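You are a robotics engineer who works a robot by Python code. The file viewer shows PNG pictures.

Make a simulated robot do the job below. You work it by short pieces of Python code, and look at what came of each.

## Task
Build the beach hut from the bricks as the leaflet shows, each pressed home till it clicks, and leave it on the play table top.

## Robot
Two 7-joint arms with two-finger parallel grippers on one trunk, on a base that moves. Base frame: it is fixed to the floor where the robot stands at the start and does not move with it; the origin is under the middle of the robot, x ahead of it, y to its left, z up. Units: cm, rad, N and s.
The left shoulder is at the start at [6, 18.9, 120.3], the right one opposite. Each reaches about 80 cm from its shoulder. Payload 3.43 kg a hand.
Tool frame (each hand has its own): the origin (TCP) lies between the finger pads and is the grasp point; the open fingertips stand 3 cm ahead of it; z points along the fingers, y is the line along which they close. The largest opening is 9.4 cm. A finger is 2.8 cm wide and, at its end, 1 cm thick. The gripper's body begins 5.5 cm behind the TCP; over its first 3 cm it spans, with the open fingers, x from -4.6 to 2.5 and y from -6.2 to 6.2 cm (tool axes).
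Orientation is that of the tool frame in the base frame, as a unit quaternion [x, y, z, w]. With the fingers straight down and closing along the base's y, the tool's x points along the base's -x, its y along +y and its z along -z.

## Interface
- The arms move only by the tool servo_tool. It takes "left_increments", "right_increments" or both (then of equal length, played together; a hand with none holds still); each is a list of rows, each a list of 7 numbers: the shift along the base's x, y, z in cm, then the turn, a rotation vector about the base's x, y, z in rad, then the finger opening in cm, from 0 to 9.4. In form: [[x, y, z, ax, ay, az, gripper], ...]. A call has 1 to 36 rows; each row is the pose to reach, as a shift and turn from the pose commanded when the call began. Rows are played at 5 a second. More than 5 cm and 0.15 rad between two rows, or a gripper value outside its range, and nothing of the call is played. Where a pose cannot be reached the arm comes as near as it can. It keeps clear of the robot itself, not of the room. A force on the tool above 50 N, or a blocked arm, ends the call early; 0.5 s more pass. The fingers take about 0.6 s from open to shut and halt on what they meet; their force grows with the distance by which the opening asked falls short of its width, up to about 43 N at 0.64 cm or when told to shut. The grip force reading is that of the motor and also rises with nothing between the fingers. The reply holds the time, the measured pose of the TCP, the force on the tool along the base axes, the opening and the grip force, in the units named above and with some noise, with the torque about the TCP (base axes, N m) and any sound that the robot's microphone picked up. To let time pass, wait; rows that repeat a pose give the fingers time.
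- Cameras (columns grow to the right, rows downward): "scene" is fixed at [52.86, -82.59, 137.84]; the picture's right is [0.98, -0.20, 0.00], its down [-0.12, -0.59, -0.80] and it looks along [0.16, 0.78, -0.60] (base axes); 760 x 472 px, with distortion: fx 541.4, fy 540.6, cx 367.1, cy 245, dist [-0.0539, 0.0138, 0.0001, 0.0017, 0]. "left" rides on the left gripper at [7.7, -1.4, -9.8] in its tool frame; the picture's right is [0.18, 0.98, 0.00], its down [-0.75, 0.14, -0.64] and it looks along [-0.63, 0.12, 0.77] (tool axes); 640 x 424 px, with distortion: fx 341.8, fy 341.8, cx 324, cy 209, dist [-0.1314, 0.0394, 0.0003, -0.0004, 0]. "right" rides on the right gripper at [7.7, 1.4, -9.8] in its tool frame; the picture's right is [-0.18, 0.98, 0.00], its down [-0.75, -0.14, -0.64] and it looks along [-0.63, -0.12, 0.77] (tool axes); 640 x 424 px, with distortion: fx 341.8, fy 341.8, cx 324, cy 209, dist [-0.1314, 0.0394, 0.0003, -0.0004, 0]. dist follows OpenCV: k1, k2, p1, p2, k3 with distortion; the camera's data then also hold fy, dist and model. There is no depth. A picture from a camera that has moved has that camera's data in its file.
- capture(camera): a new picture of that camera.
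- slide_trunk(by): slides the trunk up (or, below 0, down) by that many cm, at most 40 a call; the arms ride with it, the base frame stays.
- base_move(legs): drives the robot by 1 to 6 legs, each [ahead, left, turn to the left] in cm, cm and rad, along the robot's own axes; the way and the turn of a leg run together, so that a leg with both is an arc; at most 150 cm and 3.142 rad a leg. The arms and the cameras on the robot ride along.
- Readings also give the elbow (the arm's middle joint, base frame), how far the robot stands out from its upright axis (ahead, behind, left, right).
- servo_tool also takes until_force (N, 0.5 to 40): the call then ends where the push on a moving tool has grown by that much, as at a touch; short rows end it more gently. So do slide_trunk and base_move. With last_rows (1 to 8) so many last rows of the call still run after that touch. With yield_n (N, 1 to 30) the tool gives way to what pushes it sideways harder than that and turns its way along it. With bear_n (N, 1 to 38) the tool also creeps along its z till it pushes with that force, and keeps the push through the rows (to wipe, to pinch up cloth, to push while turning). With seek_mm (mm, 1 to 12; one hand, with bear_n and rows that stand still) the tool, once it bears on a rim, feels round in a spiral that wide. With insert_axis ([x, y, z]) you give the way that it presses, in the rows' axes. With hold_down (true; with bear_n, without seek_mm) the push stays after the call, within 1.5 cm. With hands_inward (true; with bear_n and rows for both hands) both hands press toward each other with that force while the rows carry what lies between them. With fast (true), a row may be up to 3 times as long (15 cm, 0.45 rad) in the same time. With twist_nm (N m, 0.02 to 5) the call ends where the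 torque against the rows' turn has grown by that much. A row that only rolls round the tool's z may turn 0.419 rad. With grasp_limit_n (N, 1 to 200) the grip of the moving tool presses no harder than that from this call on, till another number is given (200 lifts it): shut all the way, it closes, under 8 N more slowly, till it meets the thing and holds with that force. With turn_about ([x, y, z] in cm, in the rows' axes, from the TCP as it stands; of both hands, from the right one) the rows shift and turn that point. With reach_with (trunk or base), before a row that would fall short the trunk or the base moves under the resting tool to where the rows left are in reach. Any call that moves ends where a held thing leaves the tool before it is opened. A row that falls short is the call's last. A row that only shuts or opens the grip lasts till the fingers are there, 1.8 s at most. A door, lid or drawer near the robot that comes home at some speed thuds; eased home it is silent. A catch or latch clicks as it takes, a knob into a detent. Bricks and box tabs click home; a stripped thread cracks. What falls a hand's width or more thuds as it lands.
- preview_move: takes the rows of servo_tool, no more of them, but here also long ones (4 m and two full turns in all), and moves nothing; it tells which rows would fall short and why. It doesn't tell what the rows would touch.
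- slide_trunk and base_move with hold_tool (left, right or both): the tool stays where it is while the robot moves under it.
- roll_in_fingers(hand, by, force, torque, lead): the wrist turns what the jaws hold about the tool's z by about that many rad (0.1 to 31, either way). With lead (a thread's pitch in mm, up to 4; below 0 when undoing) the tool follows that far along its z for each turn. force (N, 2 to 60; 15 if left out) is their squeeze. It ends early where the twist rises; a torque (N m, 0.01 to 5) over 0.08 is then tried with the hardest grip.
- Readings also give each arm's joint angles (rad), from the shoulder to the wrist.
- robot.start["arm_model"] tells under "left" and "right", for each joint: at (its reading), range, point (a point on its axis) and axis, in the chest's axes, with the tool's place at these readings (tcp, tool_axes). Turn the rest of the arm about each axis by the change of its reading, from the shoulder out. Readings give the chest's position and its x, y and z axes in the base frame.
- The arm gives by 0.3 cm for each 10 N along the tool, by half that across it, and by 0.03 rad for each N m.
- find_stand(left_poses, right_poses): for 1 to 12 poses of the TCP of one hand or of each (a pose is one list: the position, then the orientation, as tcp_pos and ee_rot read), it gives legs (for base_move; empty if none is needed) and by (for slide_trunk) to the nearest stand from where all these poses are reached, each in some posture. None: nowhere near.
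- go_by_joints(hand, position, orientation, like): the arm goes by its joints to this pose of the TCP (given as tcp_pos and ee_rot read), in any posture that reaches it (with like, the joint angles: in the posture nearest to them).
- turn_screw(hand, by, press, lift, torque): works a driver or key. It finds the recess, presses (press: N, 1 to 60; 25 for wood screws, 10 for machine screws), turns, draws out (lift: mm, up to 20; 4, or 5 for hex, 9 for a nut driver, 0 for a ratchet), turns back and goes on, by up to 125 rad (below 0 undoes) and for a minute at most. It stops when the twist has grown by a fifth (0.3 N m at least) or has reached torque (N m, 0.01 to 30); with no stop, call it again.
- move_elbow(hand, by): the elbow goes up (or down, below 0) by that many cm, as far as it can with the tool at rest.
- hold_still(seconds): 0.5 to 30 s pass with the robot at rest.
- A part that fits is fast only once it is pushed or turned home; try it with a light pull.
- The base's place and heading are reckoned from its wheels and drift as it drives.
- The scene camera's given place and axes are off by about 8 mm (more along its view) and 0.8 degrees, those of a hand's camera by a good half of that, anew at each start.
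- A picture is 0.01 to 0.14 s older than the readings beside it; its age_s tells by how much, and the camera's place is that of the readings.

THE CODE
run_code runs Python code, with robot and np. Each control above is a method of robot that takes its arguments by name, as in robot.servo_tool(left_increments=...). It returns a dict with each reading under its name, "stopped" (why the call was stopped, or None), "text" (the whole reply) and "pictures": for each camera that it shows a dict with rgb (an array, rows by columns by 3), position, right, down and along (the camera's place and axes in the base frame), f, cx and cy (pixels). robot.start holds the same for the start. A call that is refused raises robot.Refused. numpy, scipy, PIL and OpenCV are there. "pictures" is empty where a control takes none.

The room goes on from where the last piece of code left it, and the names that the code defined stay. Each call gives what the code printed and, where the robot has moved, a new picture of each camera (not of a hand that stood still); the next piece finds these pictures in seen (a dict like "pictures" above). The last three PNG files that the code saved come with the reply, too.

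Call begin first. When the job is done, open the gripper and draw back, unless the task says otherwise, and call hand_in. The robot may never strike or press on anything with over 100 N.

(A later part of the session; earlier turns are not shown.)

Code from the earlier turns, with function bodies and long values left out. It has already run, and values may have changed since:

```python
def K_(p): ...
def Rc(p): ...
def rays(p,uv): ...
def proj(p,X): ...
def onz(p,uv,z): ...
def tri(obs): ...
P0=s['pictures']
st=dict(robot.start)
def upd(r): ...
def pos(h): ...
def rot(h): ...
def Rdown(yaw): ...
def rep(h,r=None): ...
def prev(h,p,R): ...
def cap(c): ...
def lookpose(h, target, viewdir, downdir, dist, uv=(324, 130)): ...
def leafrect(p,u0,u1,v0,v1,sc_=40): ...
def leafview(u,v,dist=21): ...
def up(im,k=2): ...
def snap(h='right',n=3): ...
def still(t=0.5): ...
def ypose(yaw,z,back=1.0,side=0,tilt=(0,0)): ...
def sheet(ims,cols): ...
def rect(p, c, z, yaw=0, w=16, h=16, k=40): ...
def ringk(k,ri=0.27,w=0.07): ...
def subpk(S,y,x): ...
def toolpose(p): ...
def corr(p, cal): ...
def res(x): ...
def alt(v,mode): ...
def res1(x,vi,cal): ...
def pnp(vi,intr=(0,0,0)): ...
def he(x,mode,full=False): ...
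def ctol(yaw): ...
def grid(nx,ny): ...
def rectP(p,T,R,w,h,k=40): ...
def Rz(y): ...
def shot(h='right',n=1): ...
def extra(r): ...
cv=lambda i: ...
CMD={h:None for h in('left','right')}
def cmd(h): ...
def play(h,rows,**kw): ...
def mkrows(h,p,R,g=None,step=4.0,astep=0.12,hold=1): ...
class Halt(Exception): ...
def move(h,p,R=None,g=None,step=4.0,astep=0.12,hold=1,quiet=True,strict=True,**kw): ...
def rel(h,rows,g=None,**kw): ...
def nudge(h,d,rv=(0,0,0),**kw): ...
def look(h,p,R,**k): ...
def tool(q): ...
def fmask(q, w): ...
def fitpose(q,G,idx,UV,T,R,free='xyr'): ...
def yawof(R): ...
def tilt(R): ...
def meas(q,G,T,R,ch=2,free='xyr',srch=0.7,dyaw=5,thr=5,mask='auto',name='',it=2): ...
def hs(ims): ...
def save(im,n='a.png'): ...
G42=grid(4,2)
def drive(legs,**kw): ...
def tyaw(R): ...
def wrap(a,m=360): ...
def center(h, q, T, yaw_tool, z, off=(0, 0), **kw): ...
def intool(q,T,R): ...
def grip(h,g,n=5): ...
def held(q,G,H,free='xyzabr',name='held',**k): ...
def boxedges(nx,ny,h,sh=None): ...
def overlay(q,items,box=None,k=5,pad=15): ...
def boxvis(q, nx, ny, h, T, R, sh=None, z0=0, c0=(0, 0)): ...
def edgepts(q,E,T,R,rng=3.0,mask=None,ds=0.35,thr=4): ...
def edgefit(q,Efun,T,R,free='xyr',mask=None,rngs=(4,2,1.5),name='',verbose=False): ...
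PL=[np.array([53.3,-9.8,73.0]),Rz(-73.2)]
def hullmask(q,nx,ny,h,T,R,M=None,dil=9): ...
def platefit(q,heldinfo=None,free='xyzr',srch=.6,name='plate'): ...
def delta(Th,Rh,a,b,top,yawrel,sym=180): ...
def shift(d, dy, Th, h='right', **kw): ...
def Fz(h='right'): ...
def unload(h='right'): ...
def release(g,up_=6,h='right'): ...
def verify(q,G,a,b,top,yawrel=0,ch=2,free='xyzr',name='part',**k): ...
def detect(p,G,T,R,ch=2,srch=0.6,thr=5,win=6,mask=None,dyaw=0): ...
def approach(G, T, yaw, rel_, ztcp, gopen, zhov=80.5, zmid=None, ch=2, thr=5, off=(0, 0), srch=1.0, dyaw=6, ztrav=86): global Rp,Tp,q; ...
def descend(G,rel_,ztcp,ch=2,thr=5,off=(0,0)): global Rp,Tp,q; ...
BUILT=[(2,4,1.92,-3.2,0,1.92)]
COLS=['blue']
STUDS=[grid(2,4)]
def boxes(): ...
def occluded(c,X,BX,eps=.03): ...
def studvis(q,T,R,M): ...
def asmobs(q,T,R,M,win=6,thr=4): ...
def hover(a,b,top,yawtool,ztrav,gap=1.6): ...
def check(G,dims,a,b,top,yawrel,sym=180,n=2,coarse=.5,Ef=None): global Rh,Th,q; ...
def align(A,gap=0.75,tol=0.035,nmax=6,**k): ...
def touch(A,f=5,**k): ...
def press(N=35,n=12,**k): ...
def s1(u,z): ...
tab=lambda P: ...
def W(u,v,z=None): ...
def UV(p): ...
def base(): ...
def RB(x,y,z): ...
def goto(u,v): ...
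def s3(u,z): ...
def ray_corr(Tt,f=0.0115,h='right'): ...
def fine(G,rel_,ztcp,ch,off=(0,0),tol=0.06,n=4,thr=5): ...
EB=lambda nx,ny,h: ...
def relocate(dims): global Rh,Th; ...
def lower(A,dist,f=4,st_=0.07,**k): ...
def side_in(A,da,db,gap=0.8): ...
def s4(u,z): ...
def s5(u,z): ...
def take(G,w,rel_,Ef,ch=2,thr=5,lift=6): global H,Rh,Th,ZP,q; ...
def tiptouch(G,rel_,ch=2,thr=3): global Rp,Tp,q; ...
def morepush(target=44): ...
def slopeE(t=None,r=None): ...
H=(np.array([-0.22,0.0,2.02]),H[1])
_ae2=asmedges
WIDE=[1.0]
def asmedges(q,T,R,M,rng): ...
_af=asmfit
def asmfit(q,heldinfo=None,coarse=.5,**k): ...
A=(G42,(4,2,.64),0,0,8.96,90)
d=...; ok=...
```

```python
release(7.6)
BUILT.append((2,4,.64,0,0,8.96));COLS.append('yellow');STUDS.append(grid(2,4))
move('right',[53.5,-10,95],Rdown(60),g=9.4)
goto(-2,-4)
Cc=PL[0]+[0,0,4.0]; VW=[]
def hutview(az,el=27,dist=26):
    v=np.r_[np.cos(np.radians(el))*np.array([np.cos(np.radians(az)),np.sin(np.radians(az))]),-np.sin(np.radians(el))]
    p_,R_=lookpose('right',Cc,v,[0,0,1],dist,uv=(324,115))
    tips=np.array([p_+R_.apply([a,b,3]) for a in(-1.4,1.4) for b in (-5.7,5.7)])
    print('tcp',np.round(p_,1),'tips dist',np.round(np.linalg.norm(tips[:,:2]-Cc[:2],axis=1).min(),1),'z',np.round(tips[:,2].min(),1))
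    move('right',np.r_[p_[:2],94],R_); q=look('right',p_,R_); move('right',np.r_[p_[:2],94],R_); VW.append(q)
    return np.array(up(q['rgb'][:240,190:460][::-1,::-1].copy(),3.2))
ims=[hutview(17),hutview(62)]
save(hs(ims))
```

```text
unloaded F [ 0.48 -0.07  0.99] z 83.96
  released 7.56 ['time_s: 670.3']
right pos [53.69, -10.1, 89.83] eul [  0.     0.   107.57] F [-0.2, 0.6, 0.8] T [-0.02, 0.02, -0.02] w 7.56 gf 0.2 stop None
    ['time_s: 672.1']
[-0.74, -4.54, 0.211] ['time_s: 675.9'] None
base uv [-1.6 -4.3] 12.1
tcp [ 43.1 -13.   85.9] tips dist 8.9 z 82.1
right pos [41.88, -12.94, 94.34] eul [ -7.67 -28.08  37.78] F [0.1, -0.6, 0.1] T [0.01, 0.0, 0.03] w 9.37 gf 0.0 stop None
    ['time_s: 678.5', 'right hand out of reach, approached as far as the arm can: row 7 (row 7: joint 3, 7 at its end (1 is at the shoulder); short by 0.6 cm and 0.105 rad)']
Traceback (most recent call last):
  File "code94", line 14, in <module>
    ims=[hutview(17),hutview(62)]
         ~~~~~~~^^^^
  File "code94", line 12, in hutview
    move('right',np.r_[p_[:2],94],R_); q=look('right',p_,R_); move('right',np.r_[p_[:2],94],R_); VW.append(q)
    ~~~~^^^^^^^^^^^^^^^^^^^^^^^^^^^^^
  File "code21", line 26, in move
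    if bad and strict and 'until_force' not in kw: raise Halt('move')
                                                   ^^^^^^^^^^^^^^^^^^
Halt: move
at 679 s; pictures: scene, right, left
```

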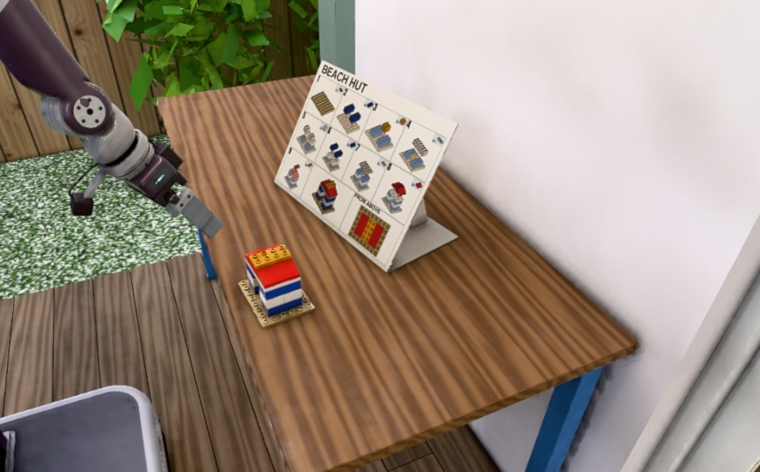

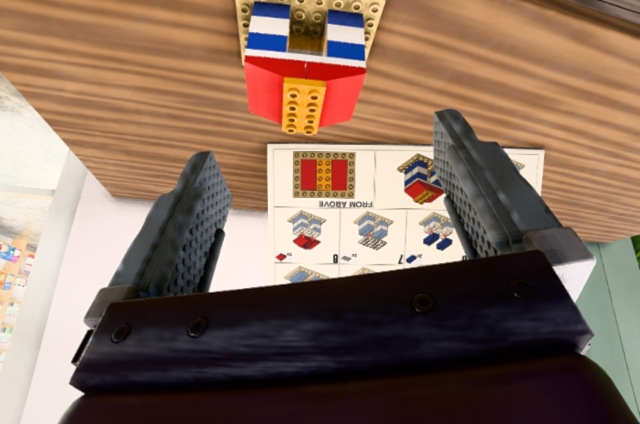

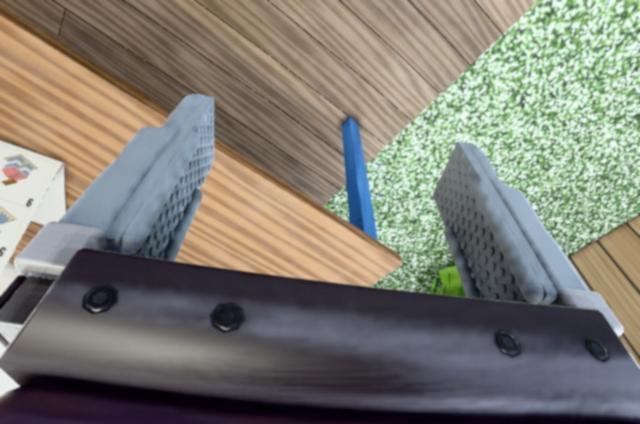

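```python
print(st['right_joint angles']); CMD['right']=None
P1=pos('right')+[0,0,-7]
r=prev('right',P1,rot('right'))
if 'every row is in reach' in r['text']:
    q=look('right',P1,rot('right'),step=1.5)
q=shot(n=3)
c=proj(q,Cc)[0].astype(int); print(c)
save(np.array(up(q['rgb'][max(0,c[1]-100):c[1]+110,c[0]-110:c[0]+110][::-1,::-1].copy(),5)))
```

```text
[0.005, -0.25, 1.587, 1.456, 2.627, 0.175, -3.032]
right hand would fall short: row 1, 2 (row 1: joint 3, 7 at its end (1 is at the shoulder); short by 1.2 cm and 0.017 rad; another posture of the arm reaches the last pose; with reach_with the robot looks for a place from which the rows are in reach)
[302  71]
at 679 s; pictures: scene, a.png
```

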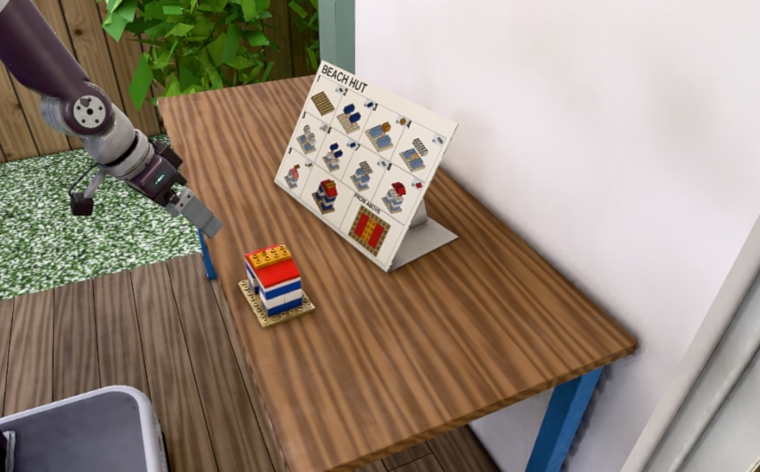

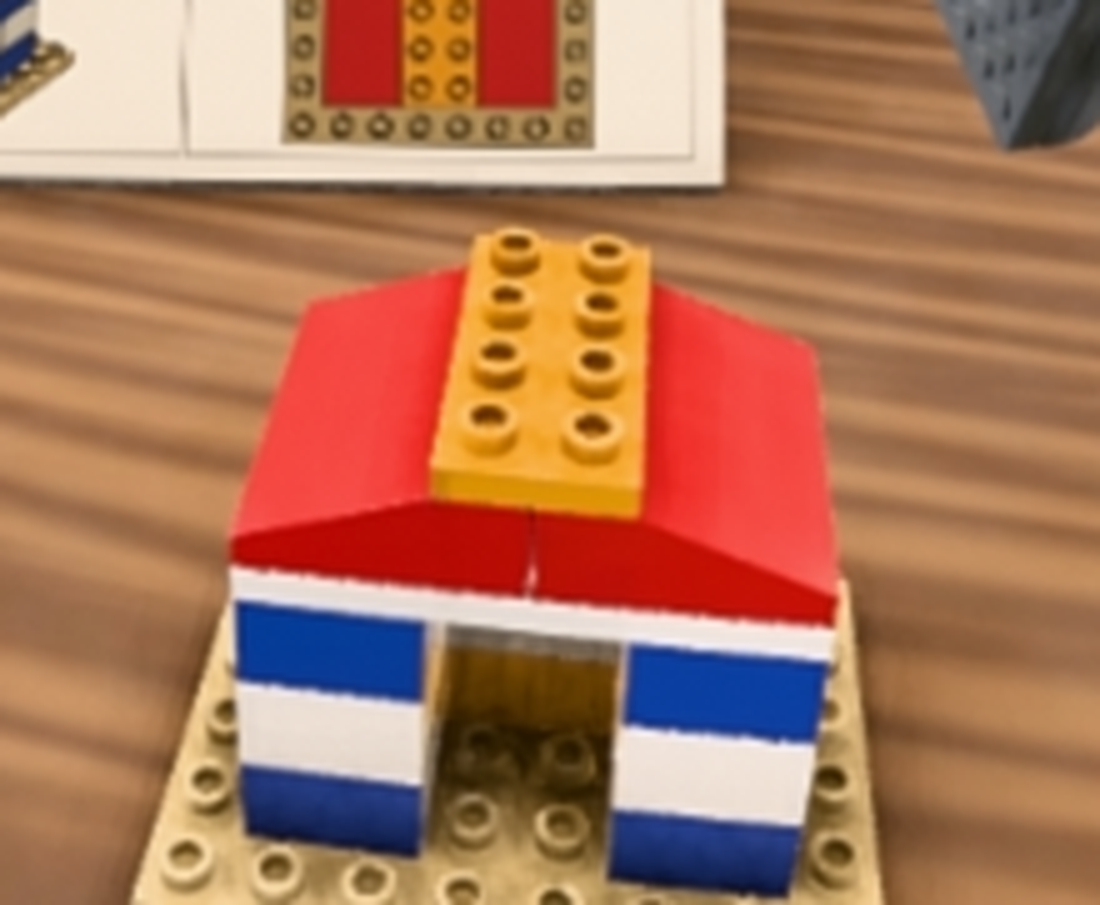

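```python
drive([[-12,0,0]]); still(1.0)
ims=[cap('scene')['rgb'].astype(np.float32) for i in range(3)]; fin=np.mean(ims,0).astype(np.uint8)
save(hs([np.array(up(fin[230:340,220:330],8)),np.array(up(VW[0]['rgb'] if VW else q['rgb'],1))]))
save(np.hstack([np.array(up(x[40:300,250:480],3)) for x in (P0['scene']['rgb'],fin)]),'b.png')
print(st['left_gripper_width'],st['right_gripper_width'],st['left_tcp_pos'],st['right_tcp_pos'])
```

```text
[-13.55, -6.87, 0.212] ['time_s: 680.2'] None
9.38 9.37 [-7.21, 39.16, 112.13] [29.8, -15.39, 94.29]
at 681 s; pictures: scene, right, left, a.png, b.png
```

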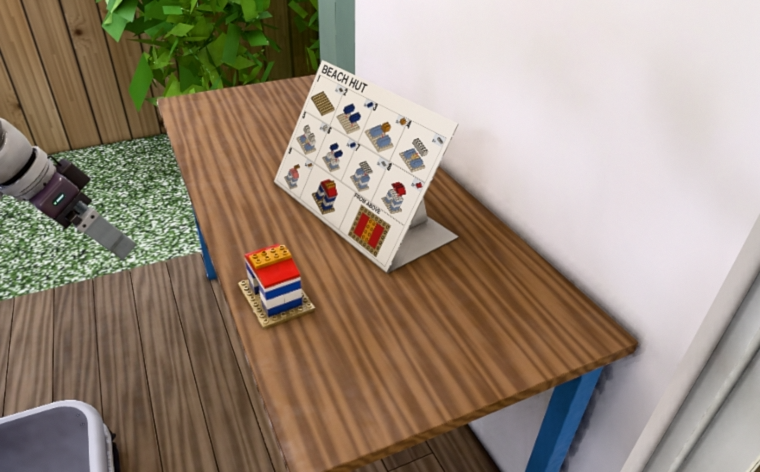

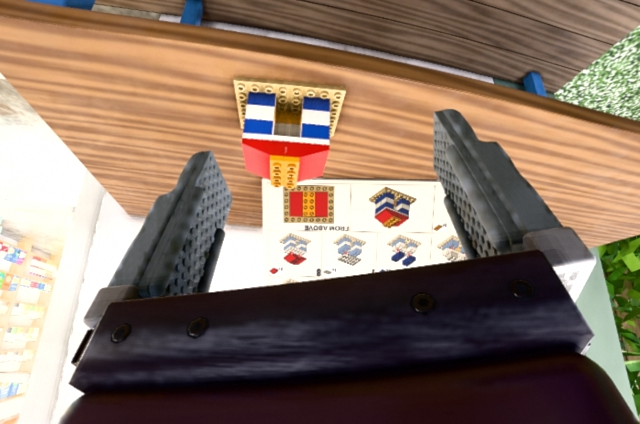

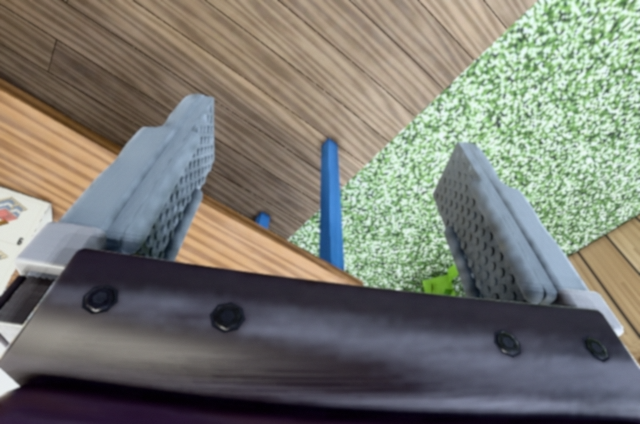

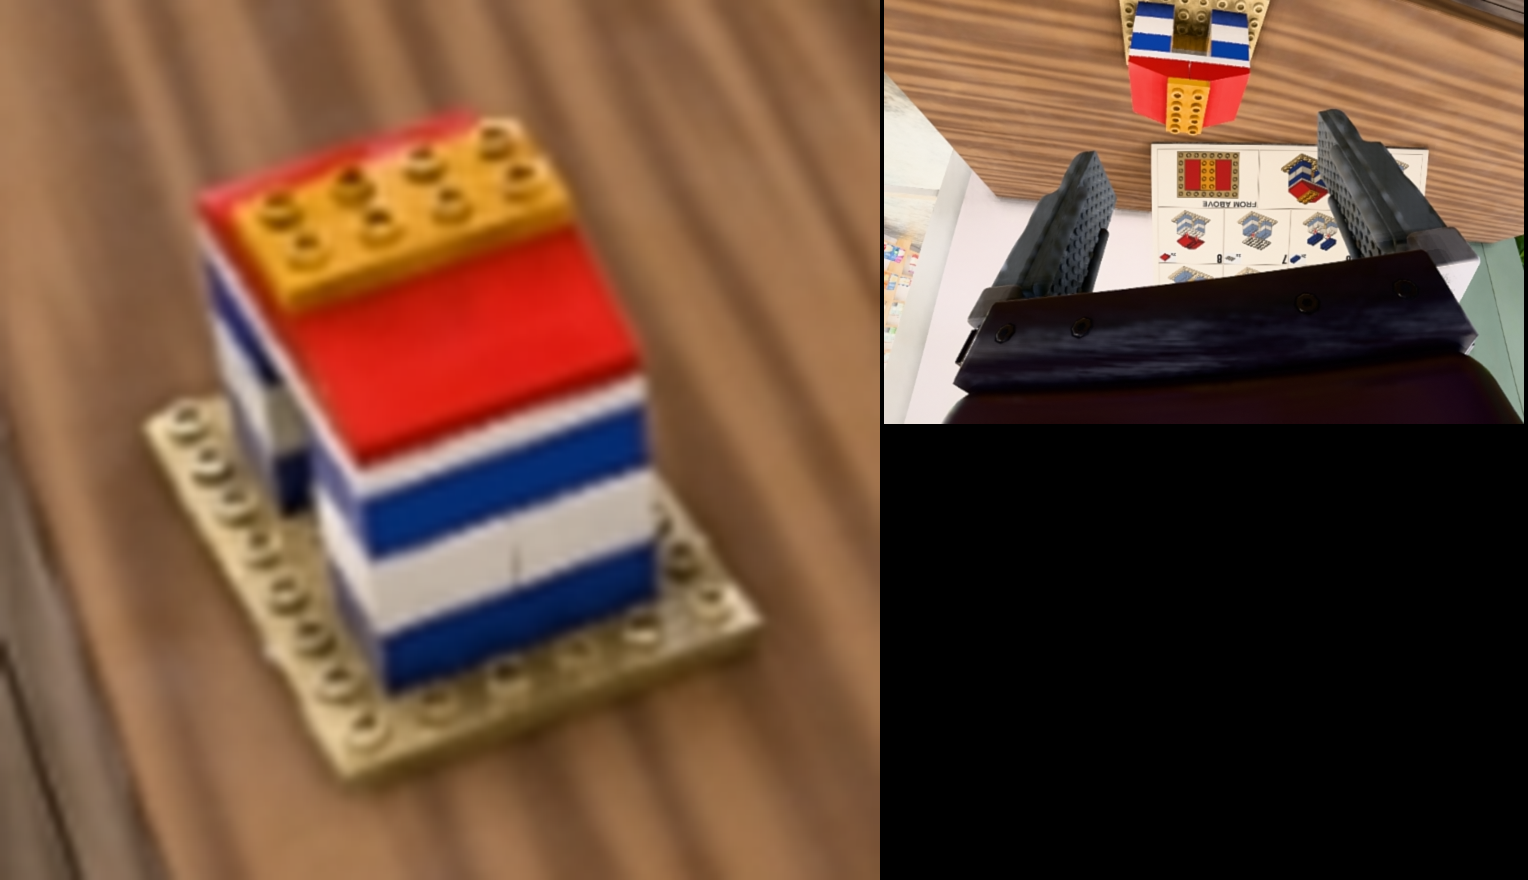

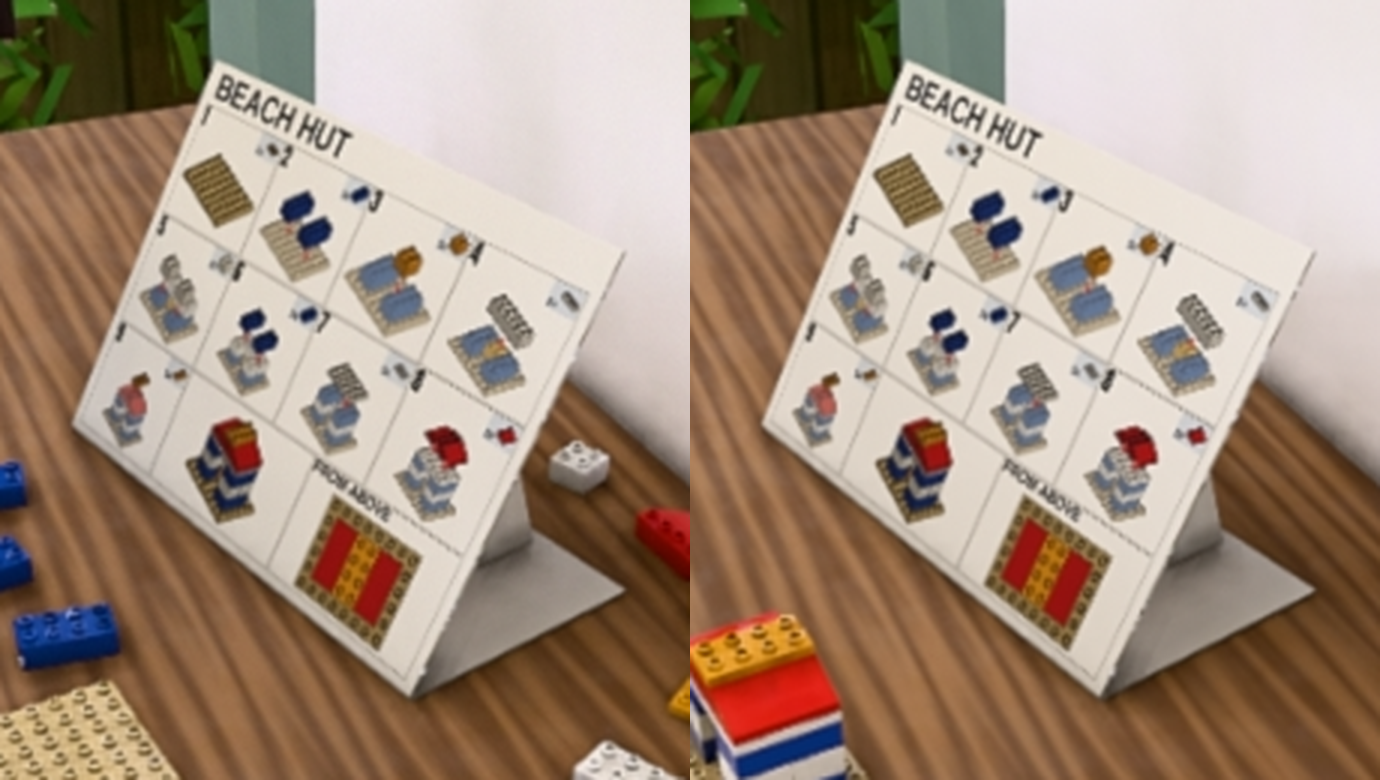

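Request:
hand_in()

```text
Handed in.
```

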